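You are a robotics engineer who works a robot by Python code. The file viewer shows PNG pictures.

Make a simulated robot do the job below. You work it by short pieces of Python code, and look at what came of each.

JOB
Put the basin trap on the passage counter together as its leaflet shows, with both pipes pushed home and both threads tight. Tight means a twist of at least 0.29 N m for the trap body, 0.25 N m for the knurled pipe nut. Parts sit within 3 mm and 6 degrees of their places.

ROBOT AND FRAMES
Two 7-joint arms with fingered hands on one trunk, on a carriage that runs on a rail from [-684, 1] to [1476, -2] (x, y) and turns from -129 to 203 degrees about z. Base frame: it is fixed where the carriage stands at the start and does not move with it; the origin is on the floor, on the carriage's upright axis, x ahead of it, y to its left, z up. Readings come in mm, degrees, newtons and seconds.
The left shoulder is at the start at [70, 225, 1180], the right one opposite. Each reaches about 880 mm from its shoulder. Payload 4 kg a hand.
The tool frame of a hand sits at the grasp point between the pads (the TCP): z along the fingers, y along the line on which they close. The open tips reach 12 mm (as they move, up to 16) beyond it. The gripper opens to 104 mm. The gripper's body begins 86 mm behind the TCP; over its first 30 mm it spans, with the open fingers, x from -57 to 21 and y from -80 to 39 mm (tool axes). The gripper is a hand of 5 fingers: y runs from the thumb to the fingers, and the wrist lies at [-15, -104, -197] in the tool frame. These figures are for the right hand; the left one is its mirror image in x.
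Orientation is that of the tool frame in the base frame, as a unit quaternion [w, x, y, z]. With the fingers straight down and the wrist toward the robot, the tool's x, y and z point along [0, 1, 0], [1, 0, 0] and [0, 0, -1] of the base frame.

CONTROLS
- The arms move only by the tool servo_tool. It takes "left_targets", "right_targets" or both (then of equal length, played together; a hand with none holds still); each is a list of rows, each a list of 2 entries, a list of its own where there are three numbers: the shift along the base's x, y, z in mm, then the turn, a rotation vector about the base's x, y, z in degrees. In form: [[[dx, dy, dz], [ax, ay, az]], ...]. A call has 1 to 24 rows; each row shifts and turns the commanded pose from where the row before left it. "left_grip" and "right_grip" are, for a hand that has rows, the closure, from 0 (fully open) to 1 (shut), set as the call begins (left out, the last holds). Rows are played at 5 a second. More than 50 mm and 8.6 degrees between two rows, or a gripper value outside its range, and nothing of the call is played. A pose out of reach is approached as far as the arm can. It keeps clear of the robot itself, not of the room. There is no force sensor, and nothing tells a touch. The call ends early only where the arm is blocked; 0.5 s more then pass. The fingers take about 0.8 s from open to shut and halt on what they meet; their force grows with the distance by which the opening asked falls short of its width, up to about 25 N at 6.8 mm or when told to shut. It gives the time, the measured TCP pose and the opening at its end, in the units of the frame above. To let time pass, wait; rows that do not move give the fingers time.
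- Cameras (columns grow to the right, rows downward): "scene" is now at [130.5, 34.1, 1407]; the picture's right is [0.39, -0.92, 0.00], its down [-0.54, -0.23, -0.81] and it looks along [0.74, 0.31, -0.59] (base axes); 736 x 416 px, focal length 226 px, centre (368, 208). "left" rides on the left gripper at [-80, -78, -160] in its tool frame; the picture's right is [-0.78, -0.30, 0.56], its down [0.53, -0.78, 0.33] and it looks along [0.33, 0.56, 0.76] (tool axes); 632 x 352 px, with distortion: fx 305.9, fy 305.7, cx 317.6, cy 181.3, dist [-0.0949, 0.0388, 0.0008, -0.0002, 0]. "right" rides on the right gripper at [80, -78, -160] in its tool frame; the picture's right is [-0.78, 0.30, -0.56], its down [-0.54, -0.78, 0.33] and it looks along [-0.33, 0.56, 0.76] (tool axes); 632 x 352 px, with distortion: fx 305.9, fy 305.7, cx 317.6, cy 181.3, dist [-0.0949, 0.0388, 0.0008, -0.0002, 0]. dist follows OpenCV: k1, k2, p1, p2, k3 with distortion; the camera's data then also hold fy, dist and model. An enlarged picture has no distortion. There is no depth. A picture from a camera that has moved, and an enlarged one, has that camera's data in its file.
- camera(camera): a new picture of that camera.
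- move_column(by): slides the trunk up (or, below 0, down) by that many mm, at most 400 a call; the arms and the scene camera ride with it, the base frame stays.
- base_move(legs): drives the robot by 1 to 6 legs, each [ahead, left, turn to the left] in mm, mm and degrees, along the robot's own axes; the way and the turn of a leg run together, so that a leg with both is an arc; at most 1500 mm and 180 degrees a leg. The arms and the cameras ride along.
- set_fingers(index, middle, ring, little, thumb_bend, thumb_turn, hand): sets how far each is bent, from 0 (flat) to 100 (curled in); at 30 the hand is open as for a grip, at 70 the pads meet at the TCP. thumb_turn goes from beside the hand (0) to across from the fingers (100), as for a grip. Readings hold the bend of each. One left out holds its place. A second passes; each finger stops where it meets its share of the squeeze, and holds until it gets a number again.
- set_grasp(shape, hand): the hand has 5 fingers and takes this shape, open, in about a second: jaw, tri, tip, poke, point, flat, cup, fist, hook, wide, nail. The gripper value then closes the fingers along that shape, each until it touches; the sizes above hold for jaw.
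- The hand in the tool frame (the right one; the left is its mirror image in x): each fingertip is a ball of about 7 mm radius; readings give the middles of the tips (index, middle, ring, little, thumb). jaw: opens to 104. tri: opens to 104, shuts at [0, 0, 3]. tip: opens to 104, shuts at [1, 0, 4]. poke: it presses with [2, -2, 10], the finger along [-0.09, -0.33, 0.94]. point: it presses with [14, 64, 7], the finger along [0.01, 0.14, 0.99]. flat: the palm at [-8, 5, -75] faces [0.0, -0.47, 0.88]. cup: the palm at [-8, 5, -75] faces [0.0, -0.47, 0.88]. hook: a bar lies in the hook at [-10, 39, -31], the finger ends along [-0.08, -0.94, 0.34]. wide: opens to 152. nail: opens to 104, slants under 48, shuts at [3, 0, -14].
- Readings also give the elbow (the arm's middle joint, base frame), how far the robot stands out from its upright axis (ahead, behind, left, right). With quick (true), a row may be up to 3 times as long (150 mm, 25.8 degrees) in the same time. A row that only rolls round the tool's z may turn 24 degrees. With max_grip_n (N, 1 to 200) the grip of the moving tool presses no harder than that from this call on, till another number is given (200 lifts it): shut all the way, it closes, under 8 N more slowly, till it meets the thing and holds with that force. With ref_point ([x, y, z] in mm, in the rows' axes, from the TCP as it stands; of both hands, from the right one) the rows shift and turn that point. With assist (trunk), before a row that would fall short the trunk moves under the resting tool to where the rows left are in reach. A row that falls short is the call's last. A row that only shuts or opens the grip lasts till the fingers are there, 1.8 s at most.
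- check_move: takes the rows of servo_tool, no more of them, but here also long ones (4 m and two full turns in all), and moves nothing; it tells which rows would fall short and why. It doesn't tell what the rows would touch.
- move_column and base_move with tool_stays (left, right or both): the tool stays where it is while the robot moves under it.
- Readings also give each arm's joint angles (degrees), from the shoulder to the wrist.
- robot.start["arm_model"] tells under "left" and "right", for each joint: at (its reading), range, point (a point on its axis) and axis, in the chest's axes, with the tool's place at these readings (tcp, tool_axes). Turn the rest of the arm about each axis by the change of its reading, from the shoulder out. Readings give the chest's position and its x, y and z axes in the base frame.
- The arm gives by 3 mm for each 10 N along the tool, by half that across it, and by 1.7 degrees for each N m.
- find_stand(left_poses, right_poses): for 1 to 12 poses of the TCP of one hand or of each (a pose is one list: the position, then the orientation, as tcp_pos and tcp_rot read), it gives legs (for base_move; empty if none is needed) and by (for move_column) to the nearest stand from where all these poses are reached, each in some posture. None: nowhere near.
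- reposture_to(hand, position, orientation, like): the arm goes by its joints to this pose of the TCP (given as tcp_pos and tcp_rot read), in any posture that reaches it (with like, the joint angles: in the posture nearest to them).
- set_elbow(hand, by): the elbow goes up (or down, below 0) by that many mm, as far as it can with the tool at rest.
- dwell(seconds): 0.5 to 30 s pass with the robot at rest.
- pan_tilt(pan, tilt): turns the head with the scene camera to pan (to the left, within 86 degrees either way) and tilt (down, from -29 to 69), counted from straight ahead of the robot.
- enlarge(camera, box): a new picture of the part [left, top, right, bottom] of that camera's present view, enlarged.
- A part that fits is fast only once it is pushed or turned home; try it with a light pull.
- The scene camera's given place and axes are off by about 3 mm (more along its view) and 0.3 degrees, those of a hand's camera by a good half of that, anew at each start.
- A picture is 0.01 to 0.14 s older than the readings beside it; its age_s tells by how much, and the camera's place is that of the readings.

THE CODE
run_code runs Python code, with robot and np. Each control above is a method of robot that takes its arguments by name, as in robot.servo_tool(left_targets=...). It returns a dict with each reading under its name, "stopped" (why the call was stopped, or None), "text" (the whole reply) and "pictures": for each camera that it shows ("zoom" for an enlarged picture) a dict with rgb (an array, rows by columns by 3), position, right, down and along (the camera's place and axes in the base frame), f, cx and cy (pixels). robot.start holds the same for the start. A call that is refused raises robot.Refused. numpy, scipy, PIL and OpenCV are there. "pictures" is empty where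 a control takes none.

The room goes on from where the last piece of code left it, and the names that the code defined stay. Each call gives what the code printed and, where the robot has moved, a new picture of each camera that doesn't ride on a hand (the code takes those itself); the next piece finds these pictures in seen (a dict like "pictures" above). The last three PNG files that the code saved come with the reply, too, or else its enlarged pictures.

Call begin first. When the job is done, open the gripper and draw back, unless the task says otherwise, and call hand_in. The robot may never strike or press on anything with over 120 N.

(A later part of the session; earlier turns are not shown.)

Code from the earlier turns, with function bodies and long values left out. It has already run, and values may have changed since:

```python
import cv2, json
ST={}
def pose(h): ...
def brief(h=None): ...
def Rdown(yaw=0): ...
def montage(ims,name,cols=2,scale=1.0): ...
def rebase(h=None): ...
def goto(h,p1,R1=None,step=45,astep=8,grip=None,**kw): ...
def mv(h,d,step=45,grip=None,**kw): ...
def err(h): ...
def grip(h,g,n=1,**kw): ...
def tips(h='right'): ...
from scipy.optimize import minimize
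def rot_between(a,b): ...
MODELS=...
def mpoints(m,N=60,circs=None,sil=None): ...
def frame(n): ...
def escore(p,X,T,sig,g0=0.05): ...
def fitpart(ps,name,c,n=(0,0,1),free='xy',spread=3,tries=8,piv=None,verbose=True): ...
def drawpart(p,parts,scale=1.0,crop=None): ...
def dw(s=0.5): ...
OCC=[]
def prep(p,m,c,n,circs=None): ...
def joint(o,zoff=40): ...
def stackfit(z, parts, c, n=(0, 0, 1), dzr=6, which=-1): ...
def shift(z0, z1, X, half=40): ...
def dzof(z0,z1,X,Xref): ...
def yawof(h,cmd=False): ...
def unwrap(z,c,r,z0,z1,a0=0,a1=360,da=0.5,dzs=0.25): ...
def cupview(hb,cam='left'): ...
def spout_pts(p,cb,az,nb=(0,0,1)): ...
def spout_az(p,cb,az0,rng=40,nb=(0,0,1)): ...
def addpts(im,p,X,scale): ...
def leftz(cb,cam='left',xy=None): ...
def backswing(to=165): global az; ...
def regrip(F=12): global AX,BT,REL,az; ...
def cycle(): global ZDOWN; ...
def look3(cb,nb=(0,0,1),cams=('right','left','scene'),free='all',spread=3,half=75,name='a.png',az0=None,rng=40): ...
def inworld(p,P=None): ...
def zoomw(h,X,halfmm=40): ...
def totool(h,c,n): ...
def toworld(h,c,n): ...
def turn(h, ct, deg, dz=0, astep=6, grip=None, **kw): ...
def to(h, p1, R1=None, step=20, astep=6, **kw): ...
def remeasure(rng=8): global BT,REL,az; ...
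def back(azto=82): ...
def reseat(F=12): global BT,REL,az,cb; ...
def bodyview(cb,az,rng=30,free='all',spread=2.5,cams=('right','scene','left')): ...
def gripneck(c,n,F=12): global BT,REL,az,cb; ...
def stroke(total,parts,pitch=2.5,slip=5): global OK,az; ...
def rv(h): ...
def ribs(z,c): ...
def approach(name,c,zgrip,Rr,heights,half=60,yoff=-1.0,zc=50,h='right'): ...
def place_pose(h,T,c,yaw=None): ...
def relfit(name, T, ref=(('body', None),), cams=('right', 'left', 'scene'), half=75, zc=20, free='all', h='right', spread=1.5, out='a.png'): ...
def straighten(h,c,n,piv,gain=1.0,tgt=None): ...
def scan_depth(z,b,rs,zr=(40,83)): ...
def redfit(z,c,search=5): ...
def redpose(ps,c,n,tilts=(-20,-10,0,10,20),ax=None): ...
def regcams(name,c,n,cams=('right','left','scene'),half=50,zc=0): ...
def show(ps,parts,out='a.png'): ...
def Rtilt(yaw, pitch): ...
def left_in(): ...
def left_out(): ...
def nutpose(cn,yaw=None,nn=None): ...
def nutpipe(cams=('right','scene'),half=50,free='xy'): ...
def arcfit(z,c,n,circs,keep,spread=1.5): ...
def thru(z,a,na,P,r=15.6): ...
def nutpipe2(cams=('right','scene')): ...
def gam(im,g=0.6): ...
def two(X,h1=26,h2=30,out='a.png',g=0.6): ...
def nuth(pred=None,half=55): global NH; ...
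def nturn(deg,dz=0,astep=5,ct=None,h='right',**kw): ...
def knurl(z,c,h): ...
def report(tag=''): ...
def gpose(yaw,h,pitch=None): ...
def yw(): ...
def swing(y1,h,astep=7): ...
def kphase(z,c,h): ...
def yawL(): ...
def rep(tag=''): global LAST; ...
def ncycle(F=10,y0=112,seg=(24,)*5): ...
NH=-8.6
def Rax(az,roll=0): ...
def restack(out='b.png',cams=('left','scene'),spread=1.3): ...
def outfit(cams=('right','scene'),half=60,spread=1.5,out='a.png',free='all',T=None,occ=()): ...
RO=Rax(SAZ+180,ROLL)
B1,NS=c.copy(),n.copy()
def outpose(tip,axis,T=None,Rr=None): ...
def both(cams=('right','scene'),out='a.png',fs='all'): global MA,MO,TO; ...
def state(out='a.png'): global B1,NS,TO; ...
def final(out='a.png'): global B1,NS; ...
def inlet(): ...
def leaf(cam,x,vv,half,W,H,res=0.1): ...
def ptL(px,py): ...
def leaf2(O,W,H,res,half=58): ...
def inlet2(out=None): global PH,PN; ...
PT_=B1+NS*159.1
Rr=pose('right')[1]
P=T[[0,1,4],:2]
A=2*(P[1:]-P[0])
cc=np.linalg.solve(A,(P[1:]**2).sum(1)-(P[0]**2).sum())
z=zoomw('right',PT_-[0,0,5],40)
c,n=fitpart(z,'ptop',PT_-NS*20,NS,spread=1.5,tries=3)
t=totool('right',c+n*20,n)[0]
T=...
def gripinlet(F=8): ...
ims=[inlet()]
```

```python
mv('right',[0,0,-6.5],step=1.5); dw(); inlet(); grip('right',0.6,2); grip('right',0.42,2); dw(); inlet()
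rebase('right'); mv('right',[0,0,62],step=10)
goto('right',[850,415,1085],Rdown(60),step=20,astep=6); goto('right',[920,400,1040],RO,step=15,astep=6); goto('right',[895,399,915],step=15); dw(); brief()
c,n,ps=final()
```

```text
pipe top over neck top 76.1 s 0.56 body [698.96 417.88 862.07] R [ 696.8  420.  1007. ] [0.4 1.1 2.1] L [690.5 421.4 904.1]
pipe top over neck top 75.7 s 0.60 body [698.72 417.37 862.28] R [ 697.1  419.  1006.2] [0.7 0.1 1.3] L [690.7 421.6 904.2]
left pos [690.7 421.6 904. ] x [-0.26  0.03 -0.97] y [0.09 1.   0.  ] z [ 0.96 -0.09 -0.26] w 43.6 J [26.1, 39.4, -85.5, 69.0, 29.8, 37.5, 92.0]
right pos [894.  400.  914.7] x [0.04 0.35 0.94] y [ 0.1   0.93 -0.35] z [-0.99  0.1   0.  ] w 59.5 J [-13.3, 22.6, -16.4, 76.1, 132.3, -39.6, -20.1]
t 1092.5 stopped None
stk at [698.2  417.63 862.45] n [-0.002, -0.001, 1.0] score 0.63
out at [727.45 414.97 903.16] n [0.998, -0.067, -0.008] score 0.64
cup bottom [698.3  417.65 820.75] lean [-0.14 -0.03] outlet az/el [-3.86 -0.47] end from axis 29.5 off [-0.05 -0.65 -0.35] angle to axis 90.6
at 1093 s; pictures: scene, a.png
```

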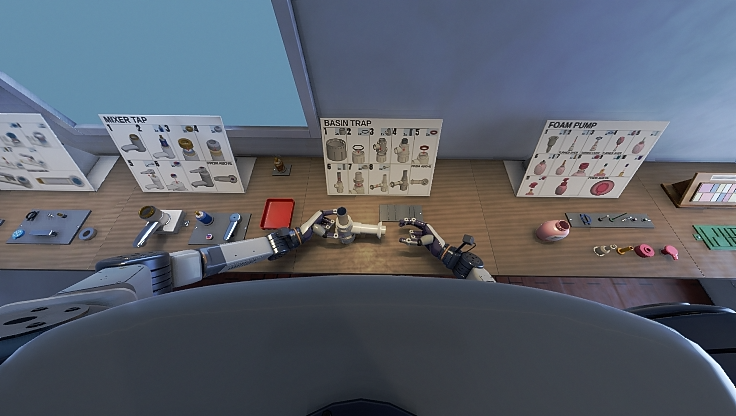

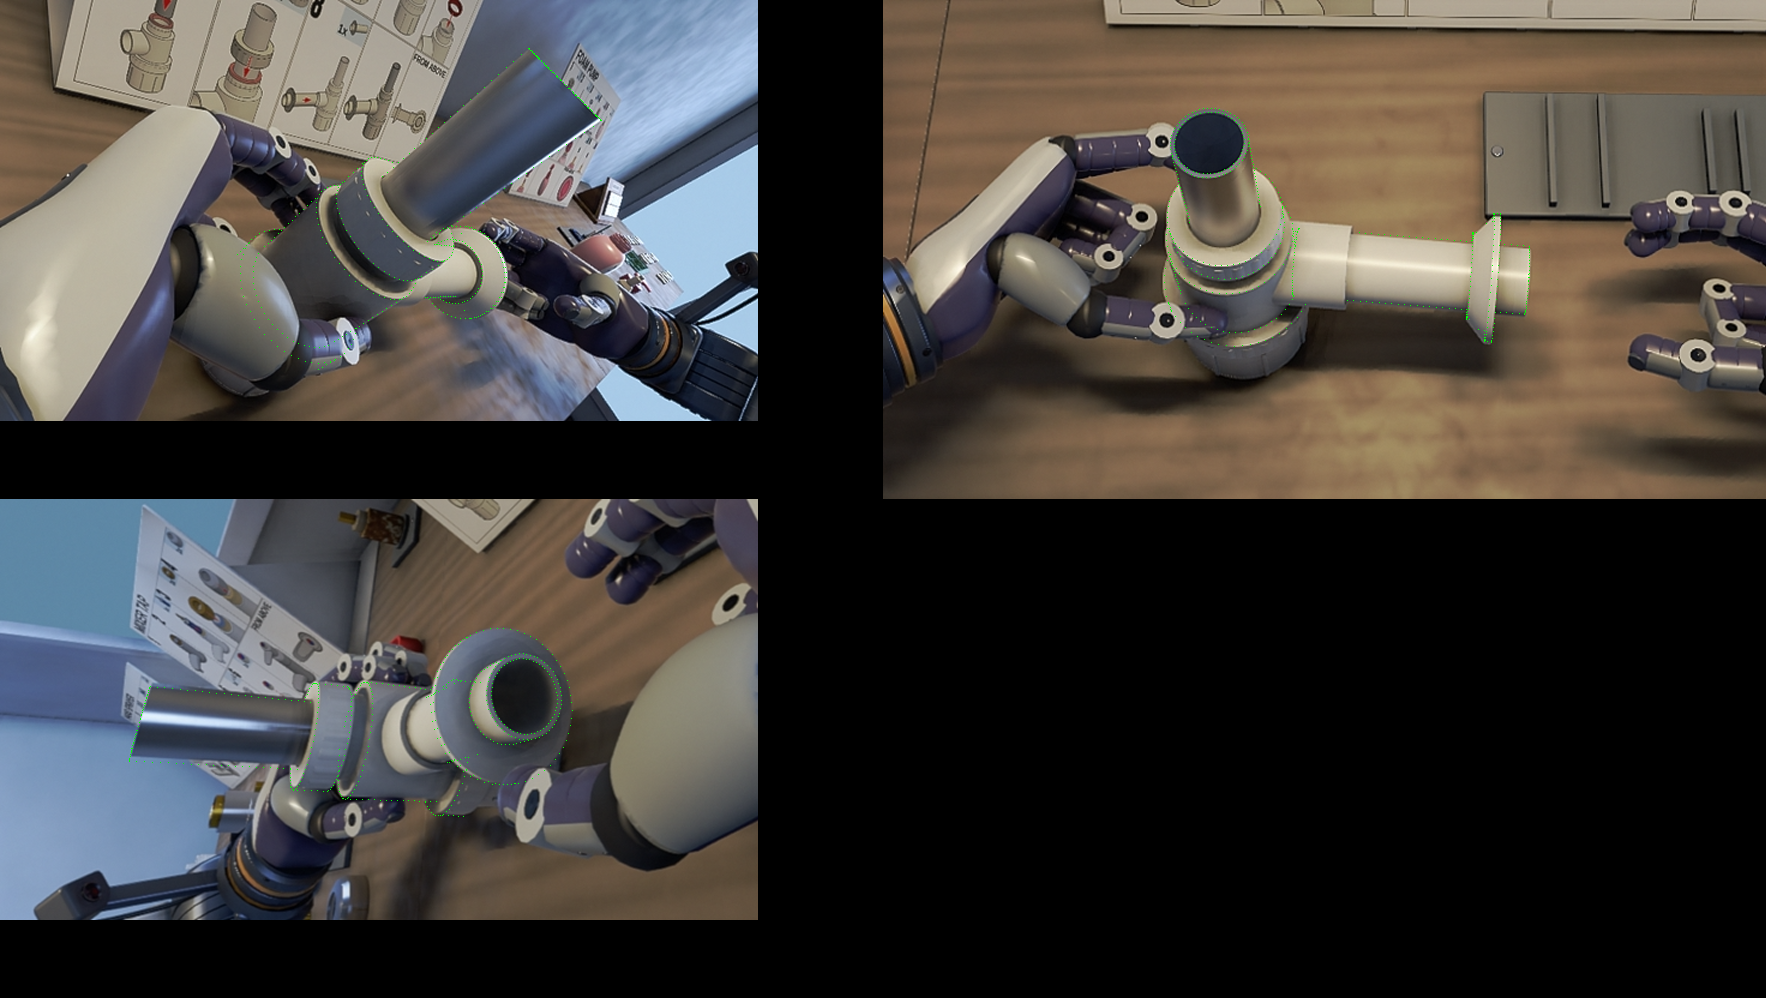

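```python
MA=np.array([n[0],n[1],0]); MA/=np.linalg.norm(MA); LAT=np.cross([0,0,1],MA); OC,ON=c.copy(),n.copy(); TG=(np.array([0,-1.3,110.0]),np.array([0,0,-1.]))
p,Rr=outpose(OC+ON*25,ON,T=TG); to('right',p,Rr,step=8,grip=0.5); goto('right',*outpose(OC+ON*1,ON,T=TG),step=5); dw()
for i in range(3):
    OCC[:]=[('stk',B1,NS),('spout',B1+NS*41.3+MA*55,MA)]; z=zoomw('right',OC+ON*80,55); c,n=fitpart(z,'out',OC,ON,spread=1.5,tries=3,verbose=False); t=totool('right',c+n*104,n)[0]; print(t)
    if np.hypot(t[0],t[1]+1.3)<0.9: break
    rebase('right'); mv('right',pose('right')[1].apply([0.55*t[0],0.55*(t[1]+1.3),0]),step=2); dw()
TO=totool('right',OC,ON); MO=B1+NS*41.3+MA*55
grip('right',0.62,1,max_grip_n=4); grip('right',1.0,2,max_grip_n=4); grip('right',1.0,1,max_grip_n=8); dw(); rebase('right'); c,n=state(); L0=pose('left')[0].copy()
for d in ([1.5,0.7,0],[1.0,-1.4,0],[1.0,0.7,0.7],[0.5,0,-1.4]):
    mv('right',MA*d[0]+LAT*d[1]+[0,0,d[2]],step=1); dw(); c,n=state(); print('   left gives %.1f N'%((L0-pose('left')[0])@MA/0.3))
    if (c-B1)@MA>32: break
```

```text
[-1.1   0.44  7.74]
[-0.2  -0.69  8.17]
body [697.06 416.38 862.36] lean [0.2 0.4] | pipe az/el [-4.2 -0.9] end from axis 29.9 side -0.6 up -0.0 | in tool [  1.4   0.3 112.8] errR 0.0 [0. 0. 0.] L [690.6 421.6 904.1] w 22.8 43.6
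body [698.41 417.25 862.48] lean [-0.2  0.1] | pipe az/el [-3.8 -0.8] end from axis 29.3 side -0.9 up -0.2 | in tool [  0.6  -0.4 113.3] errR -0.5 [-0.4  0.7  0.5] L [691.  421.6 904.1] w 22.8 43.6
   left gives -1.3 N
body [698.83 417.62 862.21] lean [-0.1  0. ] | pipe az/el [-4.1 -0.2] end from axis 29.5 side -0.8 up -2.0 | in tool [ -0.6   1.  114.5] errR 0.2 [0.4 1.6 0. ] L [691.3 421.4 904. ] w 22.7 43.6
   left gives -2.4 N
body [699.4  416.09 862.12] lean [-0.5  0.4] | pipe az/el [-4.2 -0.6] end from axis 29.5 side -1.3 up 2.4 | in tool [  1.   -0.1 112.5] errR -2.4 [-2.4 -0.3  1.7] L [690.5 419.8 903.8] w 22.8 43.6
   left gives -0.1 N
body [699.04 415.54 862.19] lean [-0.4  0.6] | pipe az/el [-4.3 -0.7] end from axis 29.6 side -0.8 up 2.3 | in tool [  1.1   0.1 112.6] errR -2.9 [-2.9 -0.3  3.1] L [690.6 419.7 903.9] w 22.8 43.7
   left gives -0.4 N
at 1105 s; pictures: scene, a.png
```

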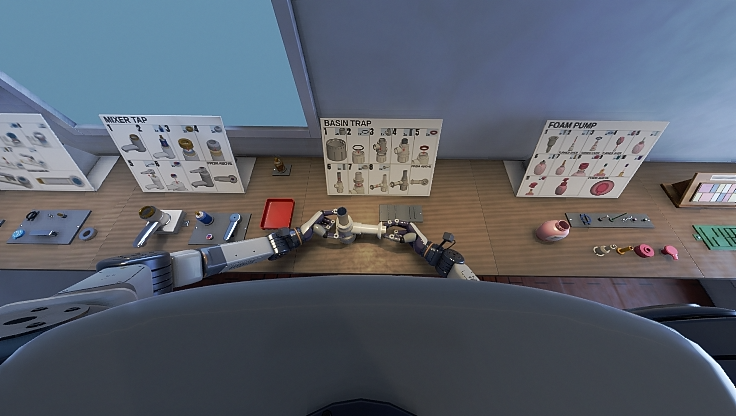

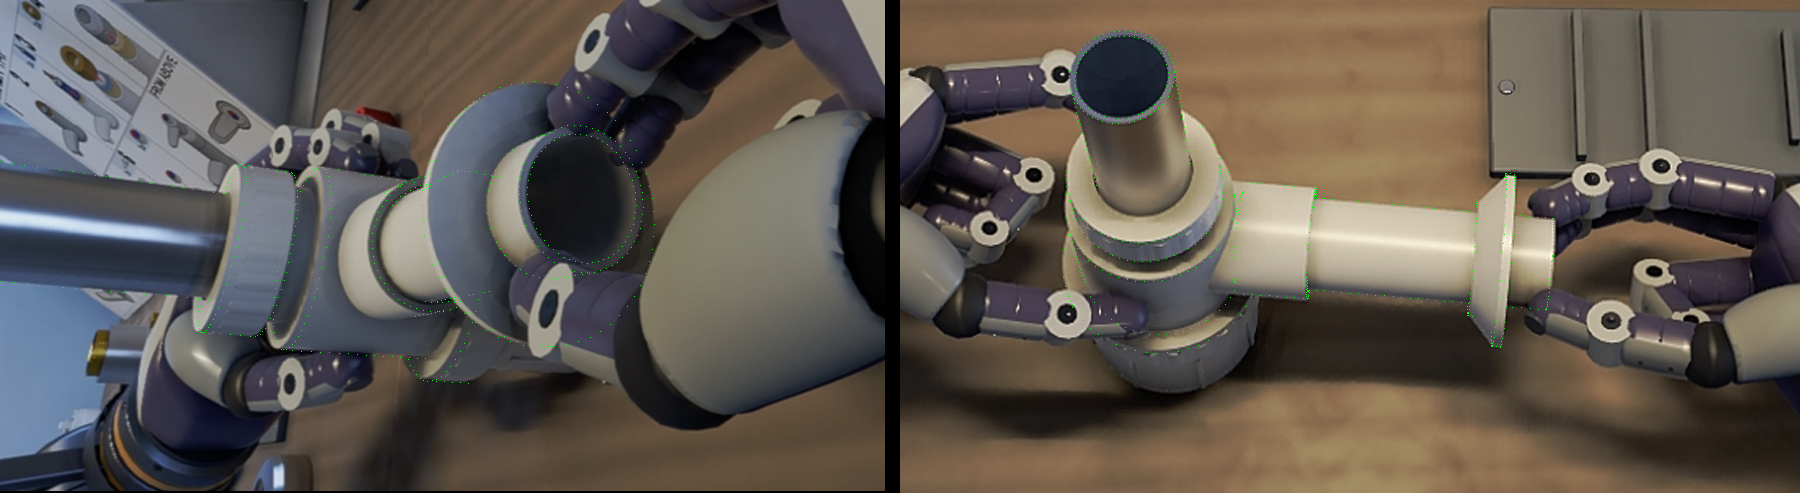

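```python
mv('right',-MA*4.5+[0,0,0.7],step=1.5); dw(); grip('right',0.62,2); grip('right',0.45,2); dw()
rebase('right'); mv('right',MA*30,step=5); mv('right',MA*40+[0,0,15],step=10); dw()
c,n,ps=final('b.png'); PT_=B1+NS*159.1
to('right',[920,400,1040],step=20); goto('right',[850,415,1085],Rdown(60),step=15,astep=6); goto('right',PT_+[0,0,50],Rdown(75),step=20,grip=0.42); goto('right',PT_+[0,0,15],step=10); dw()
gripinlet(10); inlet()
mv('right',[0,0,34],step=2); dw(); brief()
z=zoomw('left',B1+NS*150,60); z2=zoomw('left',B1+NS*103,22); z3=zoomw('left',B1+NS*190,22); z4=zoomw('right',B1+NS*100,35)
montage([gam(i['rgb'],.6) for i in (z,z2,z3,z4)],'a.png',2,1.35)
```

```text
stk at [698.36 416.63 861.77] n [-0.006, 0.007, 1.0] score 0.58
out at [727.3  413.76 904.04] n [0.998, -0.063, -0.005] score 0.64
cup bottom [698.62 416.35 820.07] lean [-0.35  0.39] outlet az/el [-3.6  -0.29] end from axis 29.3 off [-0.08 -1.3   1.12] angle to axis 90.7
[-1.5   0.49 -9.77]
[  0.1   -1.24 -10.96]
pipe top over neck top 76.6 s 0.63 body [699.31 416.26 861.47] R [ 697.3  418.1 1009.8] [0. 0. 0.] L [690.3 420.6 903.2]
left pos [690.3 420.6 903.3] x [-0.26  0.02 -0.97] y [0.09 1.   0.  ] z [ 0.96 -0.09 -0.26] w 43.4 J [26.1, 39.5, -85.5, 69.2, 29.8, 37.4, 91.9]
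right pos [ 698.   419.  1043.1] x [-0.26 -0.97 -0.  ] y [-0.97  0.26 -0.01] z [ 0.01 -0.   -1.  ] w 23.0 J [40.4, 19.9, -66.8, 104.8, 47.8, -65.0, -4.1]
t 1134.5 stopped None
at 1135 s; pictures: scene, b.png, a.png
```

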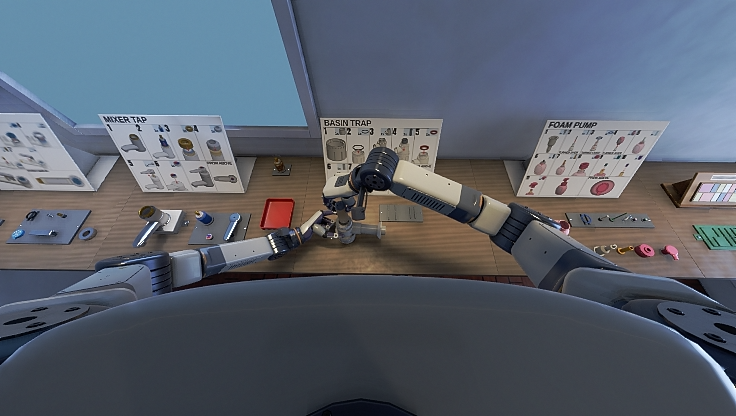

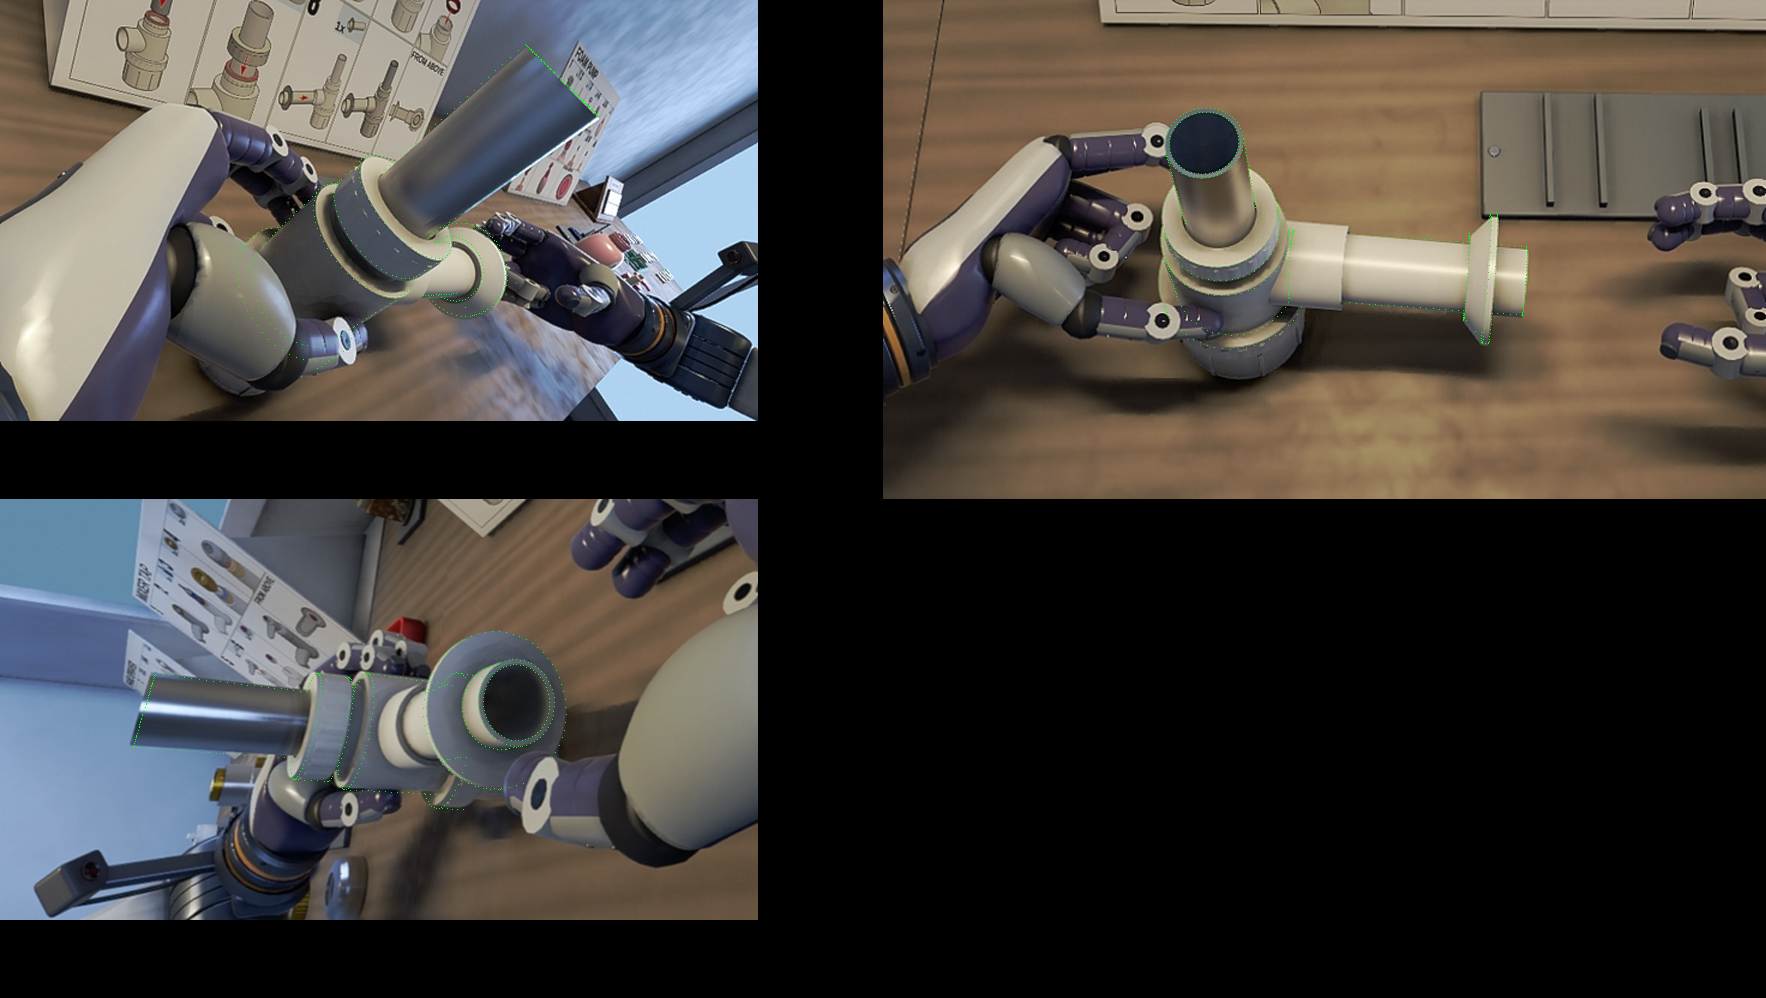

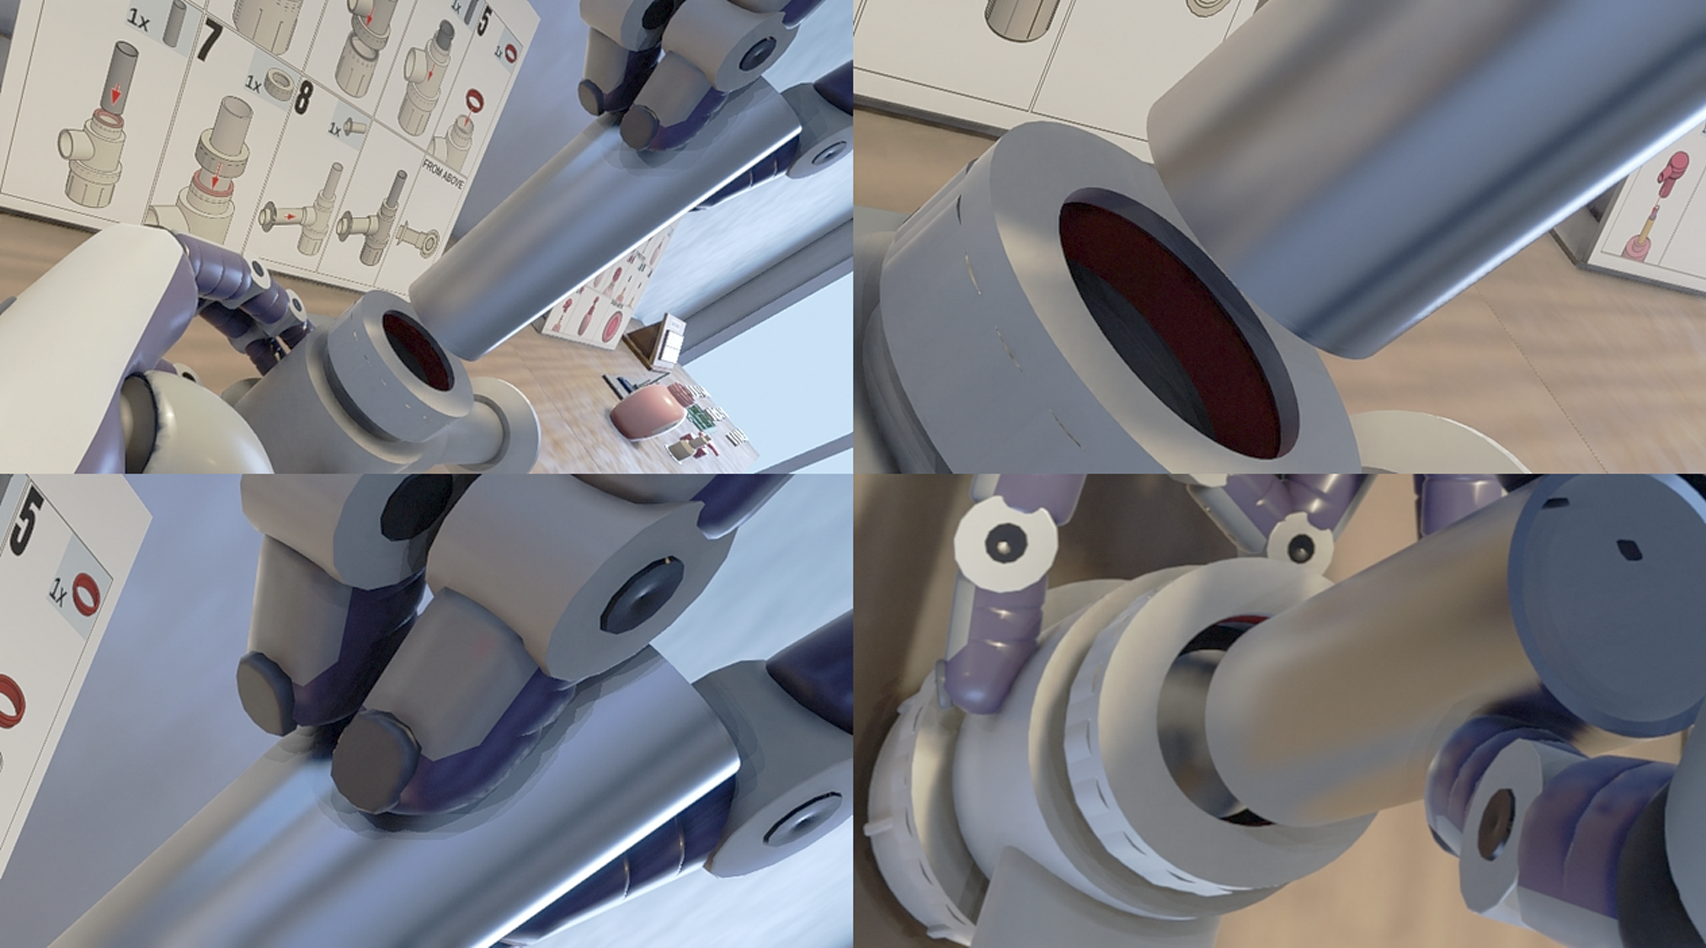

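```python
TP=totool('right',*fitpart([zoomw('left',B1+NS*150,60),zoomw('right',B1+NS*150,60)],'pipe',B1+NS*103.5,NS,free='all',spread=1.5,tries=4)); print(TP)
NTOP=B1+NS*(83.4+NH+15.5); DV=[]
mv('right',[0,0,22],step=8)
for yaw,off in ((75,(35,42)),(30,(48,20)),(120,(-5,52))):
    to('right',[NTOP[0]+off[0],NTOP[1]+off[1],1065],Rdown(yaw),step=15,astep=6); dw(); z=zoomw('right',NTOP-NS*8,26); DV.append(z); print(z['position']-NTOP)
montage([gam(z['rgb'],.5) for z in DV],'a.png',2,1.35)
```

```text
pipe at [699.92 419.54 964.85] n [-0.027, -0.007, 1.0] score 0.65
(array([-0.97, -1.28, 78.26]), array([ 0.01,  0.02, -1.  ]))
[ 89.17 -53.39 272.37]
[ 16.03 -85.62 273.28]
[100.06  21.61 271.36]
at 1144 s; pictures: scene, a.png
```

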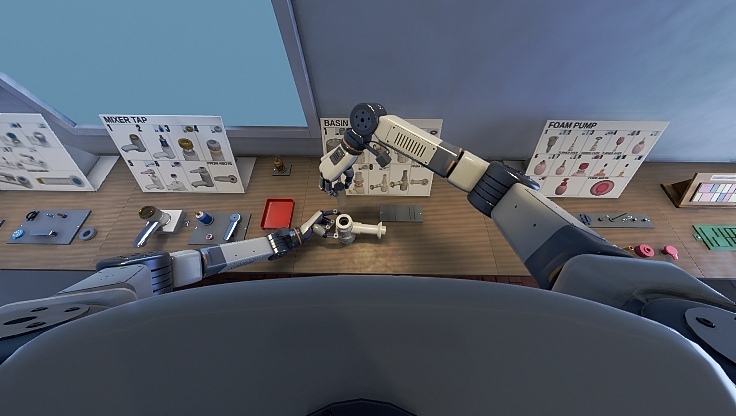

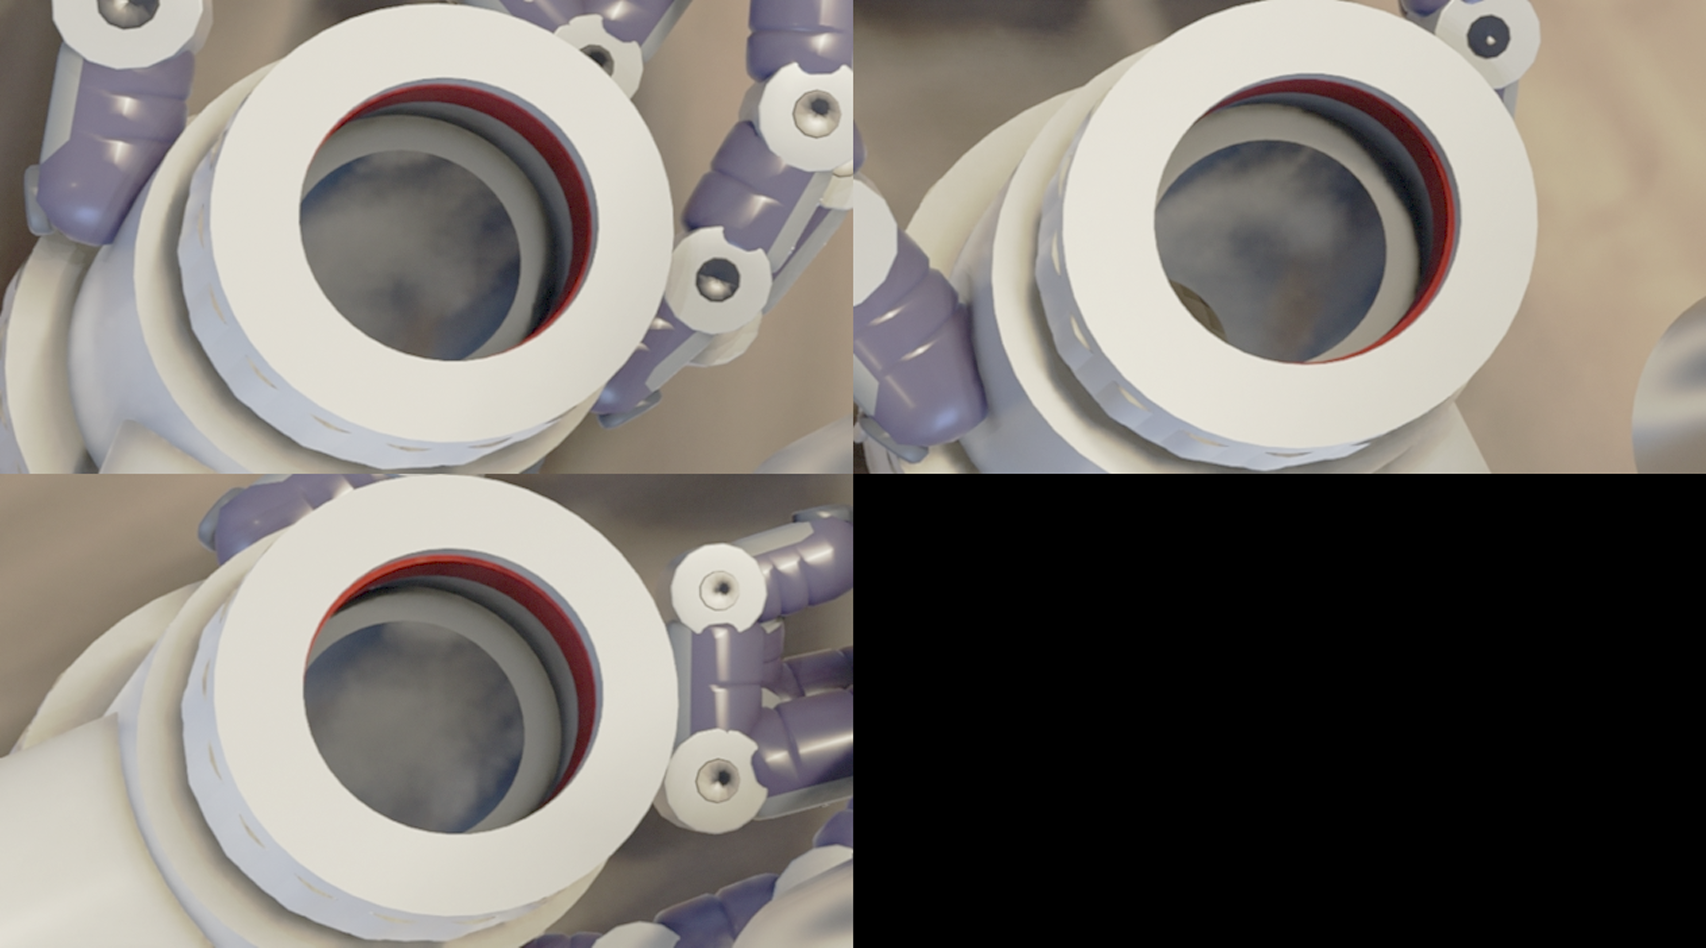

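```python
regs=[]
for z in DV:
    zz=dict(z); zz['rgb']=gam(z['rgb'],.5); zz.pop('tens',None)
    for k in [k for k in zz if k not in ('rgb','position','right','down','along','f','cx','cy','cam','fy','dist','model')]: zz.pop(k)
    b,P,s=arcfit(zz,NTOP,NS,[[0,25.5],[0,16.4]],lambda P:np.ones(len(P),bool),spread=1.5); zz['position']=zz['position']+NTOP-b; regs.append(zz); print((b-NTOP),s)
F=frame(NS); a0=NTOP-NS*15.5
def dipscore(x,r,sig=1.5):
    X,T=mpoints(None,N=120,circs=[[0,r]]); c=NTOP+F@np.array([x[0],x[1],-x[2]]); out=[]
    for zz,k in zip(regs,KEEP): out.append(escore(zz,(c+X@F.T)[k],(T@F.T)[k],sig))
    return -np.mean(np.concatenate(out))
X,T=mpoints(None,N=120,circs=[[0,13.65]]); KEEP=[thru(zz,a0,NS,NTOP-NS*22+X@F.T,15.0) for zz in regs]
for d in np.arange(18,27,0.5): print(d,'%.2f'%-dipscore([0,0,d],13.65,2.0),end=' | ')
s=minimize(lambda x:dipscore(x[:3],x[3]),[0,0,22,13.65],method='Nelder-Mead',options=dict(initial_simplex=np.vstack([[0,0,22,13.65],np.array([0,0,22,13.65])+np.diag([.4,.4,1,.2])]),xatol=.01,fatol=1e-4)); print('\n',s.x,s.fun)
x=s.x; ims=[]
for zz,k in zip(regs,KEEP):
    im=cv2.resize(zz['rgb'],None,fx=1.35,fy=1.35); X,T=mpoints(None,N=120,circs=[[0,x[3]]]); addpts(im,zz,(NTOP+F@np.array([x[0],x[1],-x[2]])+X@F.T)[k],1.35); X,T=mpoints(None,N=120,circs=[[0,25.5],[0,16.4]]); addpts(im,zz,NTOP+X@F.T,1.35); ims.append(im)
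montage(ims,'a.png',2)
```

```text
[ 0.21 -0.02  0.  ] 0.7855350401523519
[ 0.21  0.4  -0.  ] 0.7627701696313222
[-0.71  0.24 -0.01] 0.7573940036574667
18.0 0.47 | 18.5 0.59 | 19.0 0.70 | 19.5 0.77 | 20.0 0.81 | 20.5 0.82 | 21.0 0.80 | 21.5 0.76 | 22.0 0.66 | 22.5 0.53 | 23.0 0.45 | 23.5 0.42 | 24.0 0.40 | 24.5 0.38 | 25.0 0.38 | 25.5 0.37 | 26.0 0.37 | 26.5 0.37 | 
 [-0.2   0.19 21.01 13.68] -0.8149346410494132
at 1144 s; pictures: a.png
```

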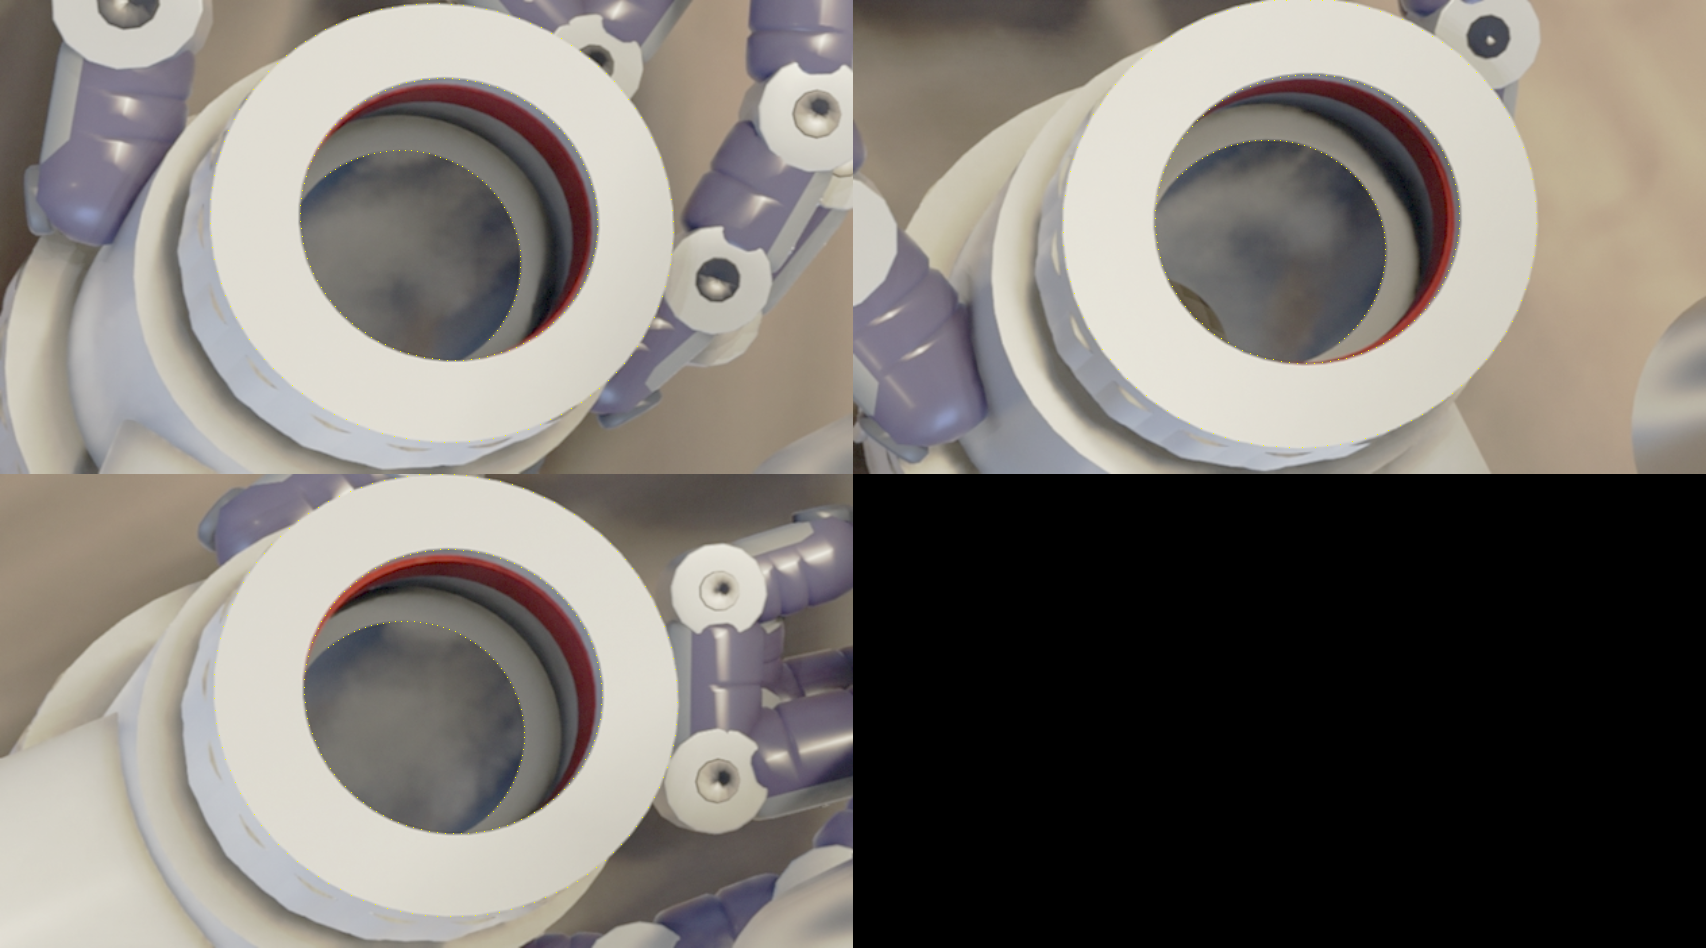

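```python
MODELS['pipe']=dict(circ=[[89.6,16.0],[89.6,14.2],[0.6,15.8]],sol=lambda c:[(0,89.6,16.0)])
MODELS['lowh']=dict(circ=[[65.6,29],[83.4+NH+15.5,25.6],[83.4+NH+15.5,16.4],[83.4+NH,25.6]],sol=lambda c:[(16.4,65.6,29),(83.4+NH,83.4+NH+15.5,25.6)])
def pipeh(out='a.png'):
    global TP
    c,n=toworld('right',*TP); ps=[]
    for k,half in (('left',62),('right',60),('scene',50)):
        z=zoomw(k,B1+NS*130,half); OCC[:]=[('pipe',c,n)]; b,_=fitpart(z,'lowh',B1,NS,free='xy',spread=1.0,tries=3,verbose=False); z=dict(z); z['position']=z['position']+B1-b; ps.append(z); print(k,(b-B1)[:2],end=' ')
    OCC[:]=[('lowh',B1,NS)]; c,n=fitpart(ps,'pipe',c,n,free='all',spread=1.0,tries=4,verbose=False); d=c-NTOP; lat=d-NS*(d@NS)
    print('| bottom over nut %.1f'%(d@NS),'off',lat[:2],'lean',np.degrees(n-NS)[:2],'err',err('right')[0]); OCC[:]=[('lowh',B1,NS),('pipe',c,n)]
    ims=[drawpart(p,OCC[:],1.3) for p in ps]; montage(ims,out,2); return c,n,lat
Rr=rot_between(Rdown(75).apply(TP[1]),NS)*Rdown(75)
to('right',NTOP+NS*32-Rr.apply(TP[0]),Rr,step=12,astep=6); goto('right',NTOP+NS*6-Rr.apply(TP[0]),step=5); dw(); c,n,lat=pipeh()
```

```text
left [ 0.68 -0.27] right [-0.24  1.07] scene [-0.08  0.42] | bottom over nut 5.6 off [ 1.32 -1.76] lean [0.21 1.06] err [1.44 0.06 1.36]
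at 1148 s; pictures: scene, a.png
```

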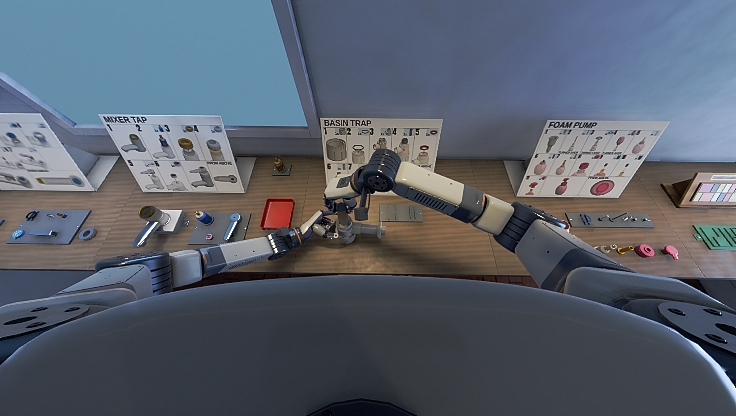

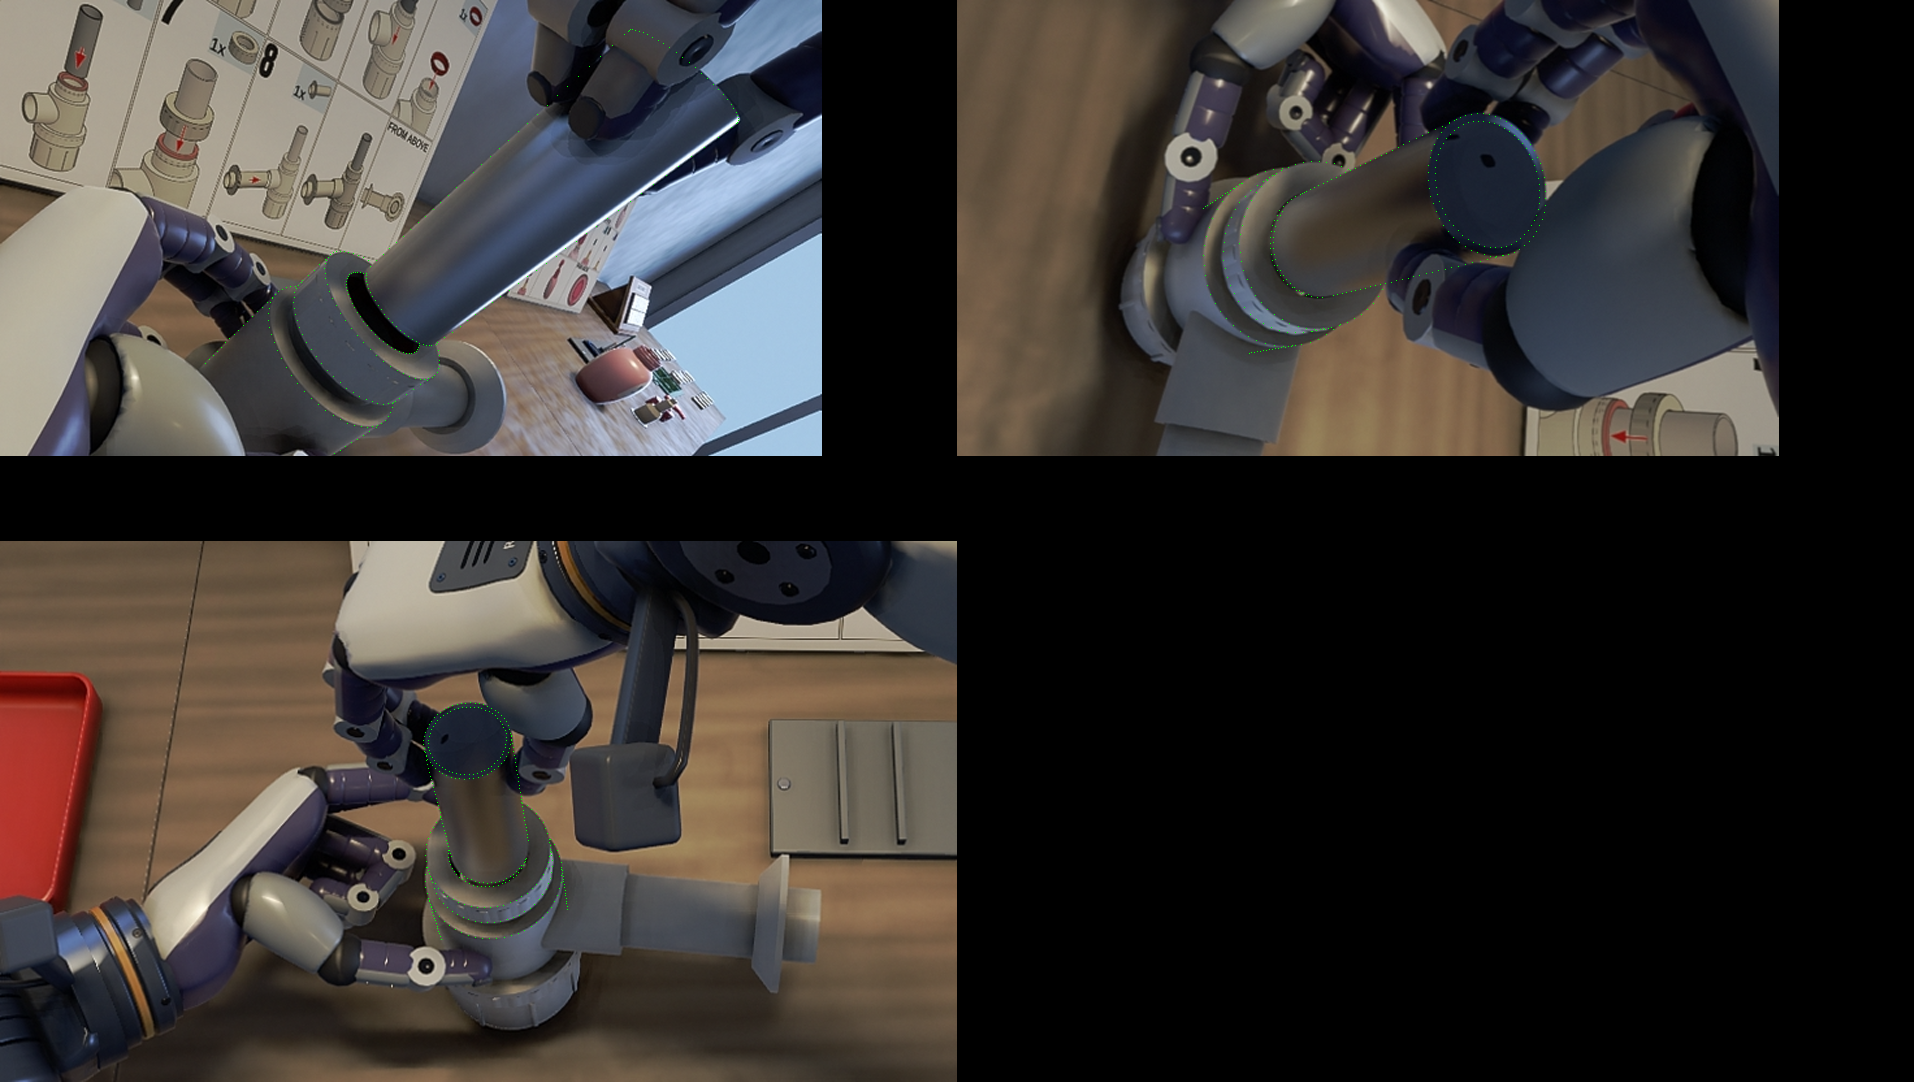

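```python
for dz in (2.2,1.4,0.7):
    TP=totool('right',c,n); mv('right',np.r_[-0.6*lat[:2],-dz],step=1.5); dw(); c,n,lat=pipeh('b.png')
    if np.linalg.norm(lat)<0.6 and (c-NTOP)@NS<3: break
```

```text
left [ 0.67 -0.39] right [0.61 0.57] scene [-0.15  0.28] | bottom over nut 3.5 off [ 0.18 -0.6 ] lean [0.24 1.13] err [1.83 0.1  1.06]
left [ 0.67 -0.47] right [ 0.36 -0.03] scene [-0.14  0.15] | bottom over nut 2.3 off [ 0.4  -0.46] lean [0.56 0.73] err [ 1.93 -0.76 -0.44]
left [ 0.66 -0.61] right [0.53 0.7 ] scene [-0.13  0.15] | bottom over nut 2.5 off [0.21 0.44] lean [0.34 1.14] err [2.17 0.67 1.86]
at 1151 s; pictures: scene, b.png
```

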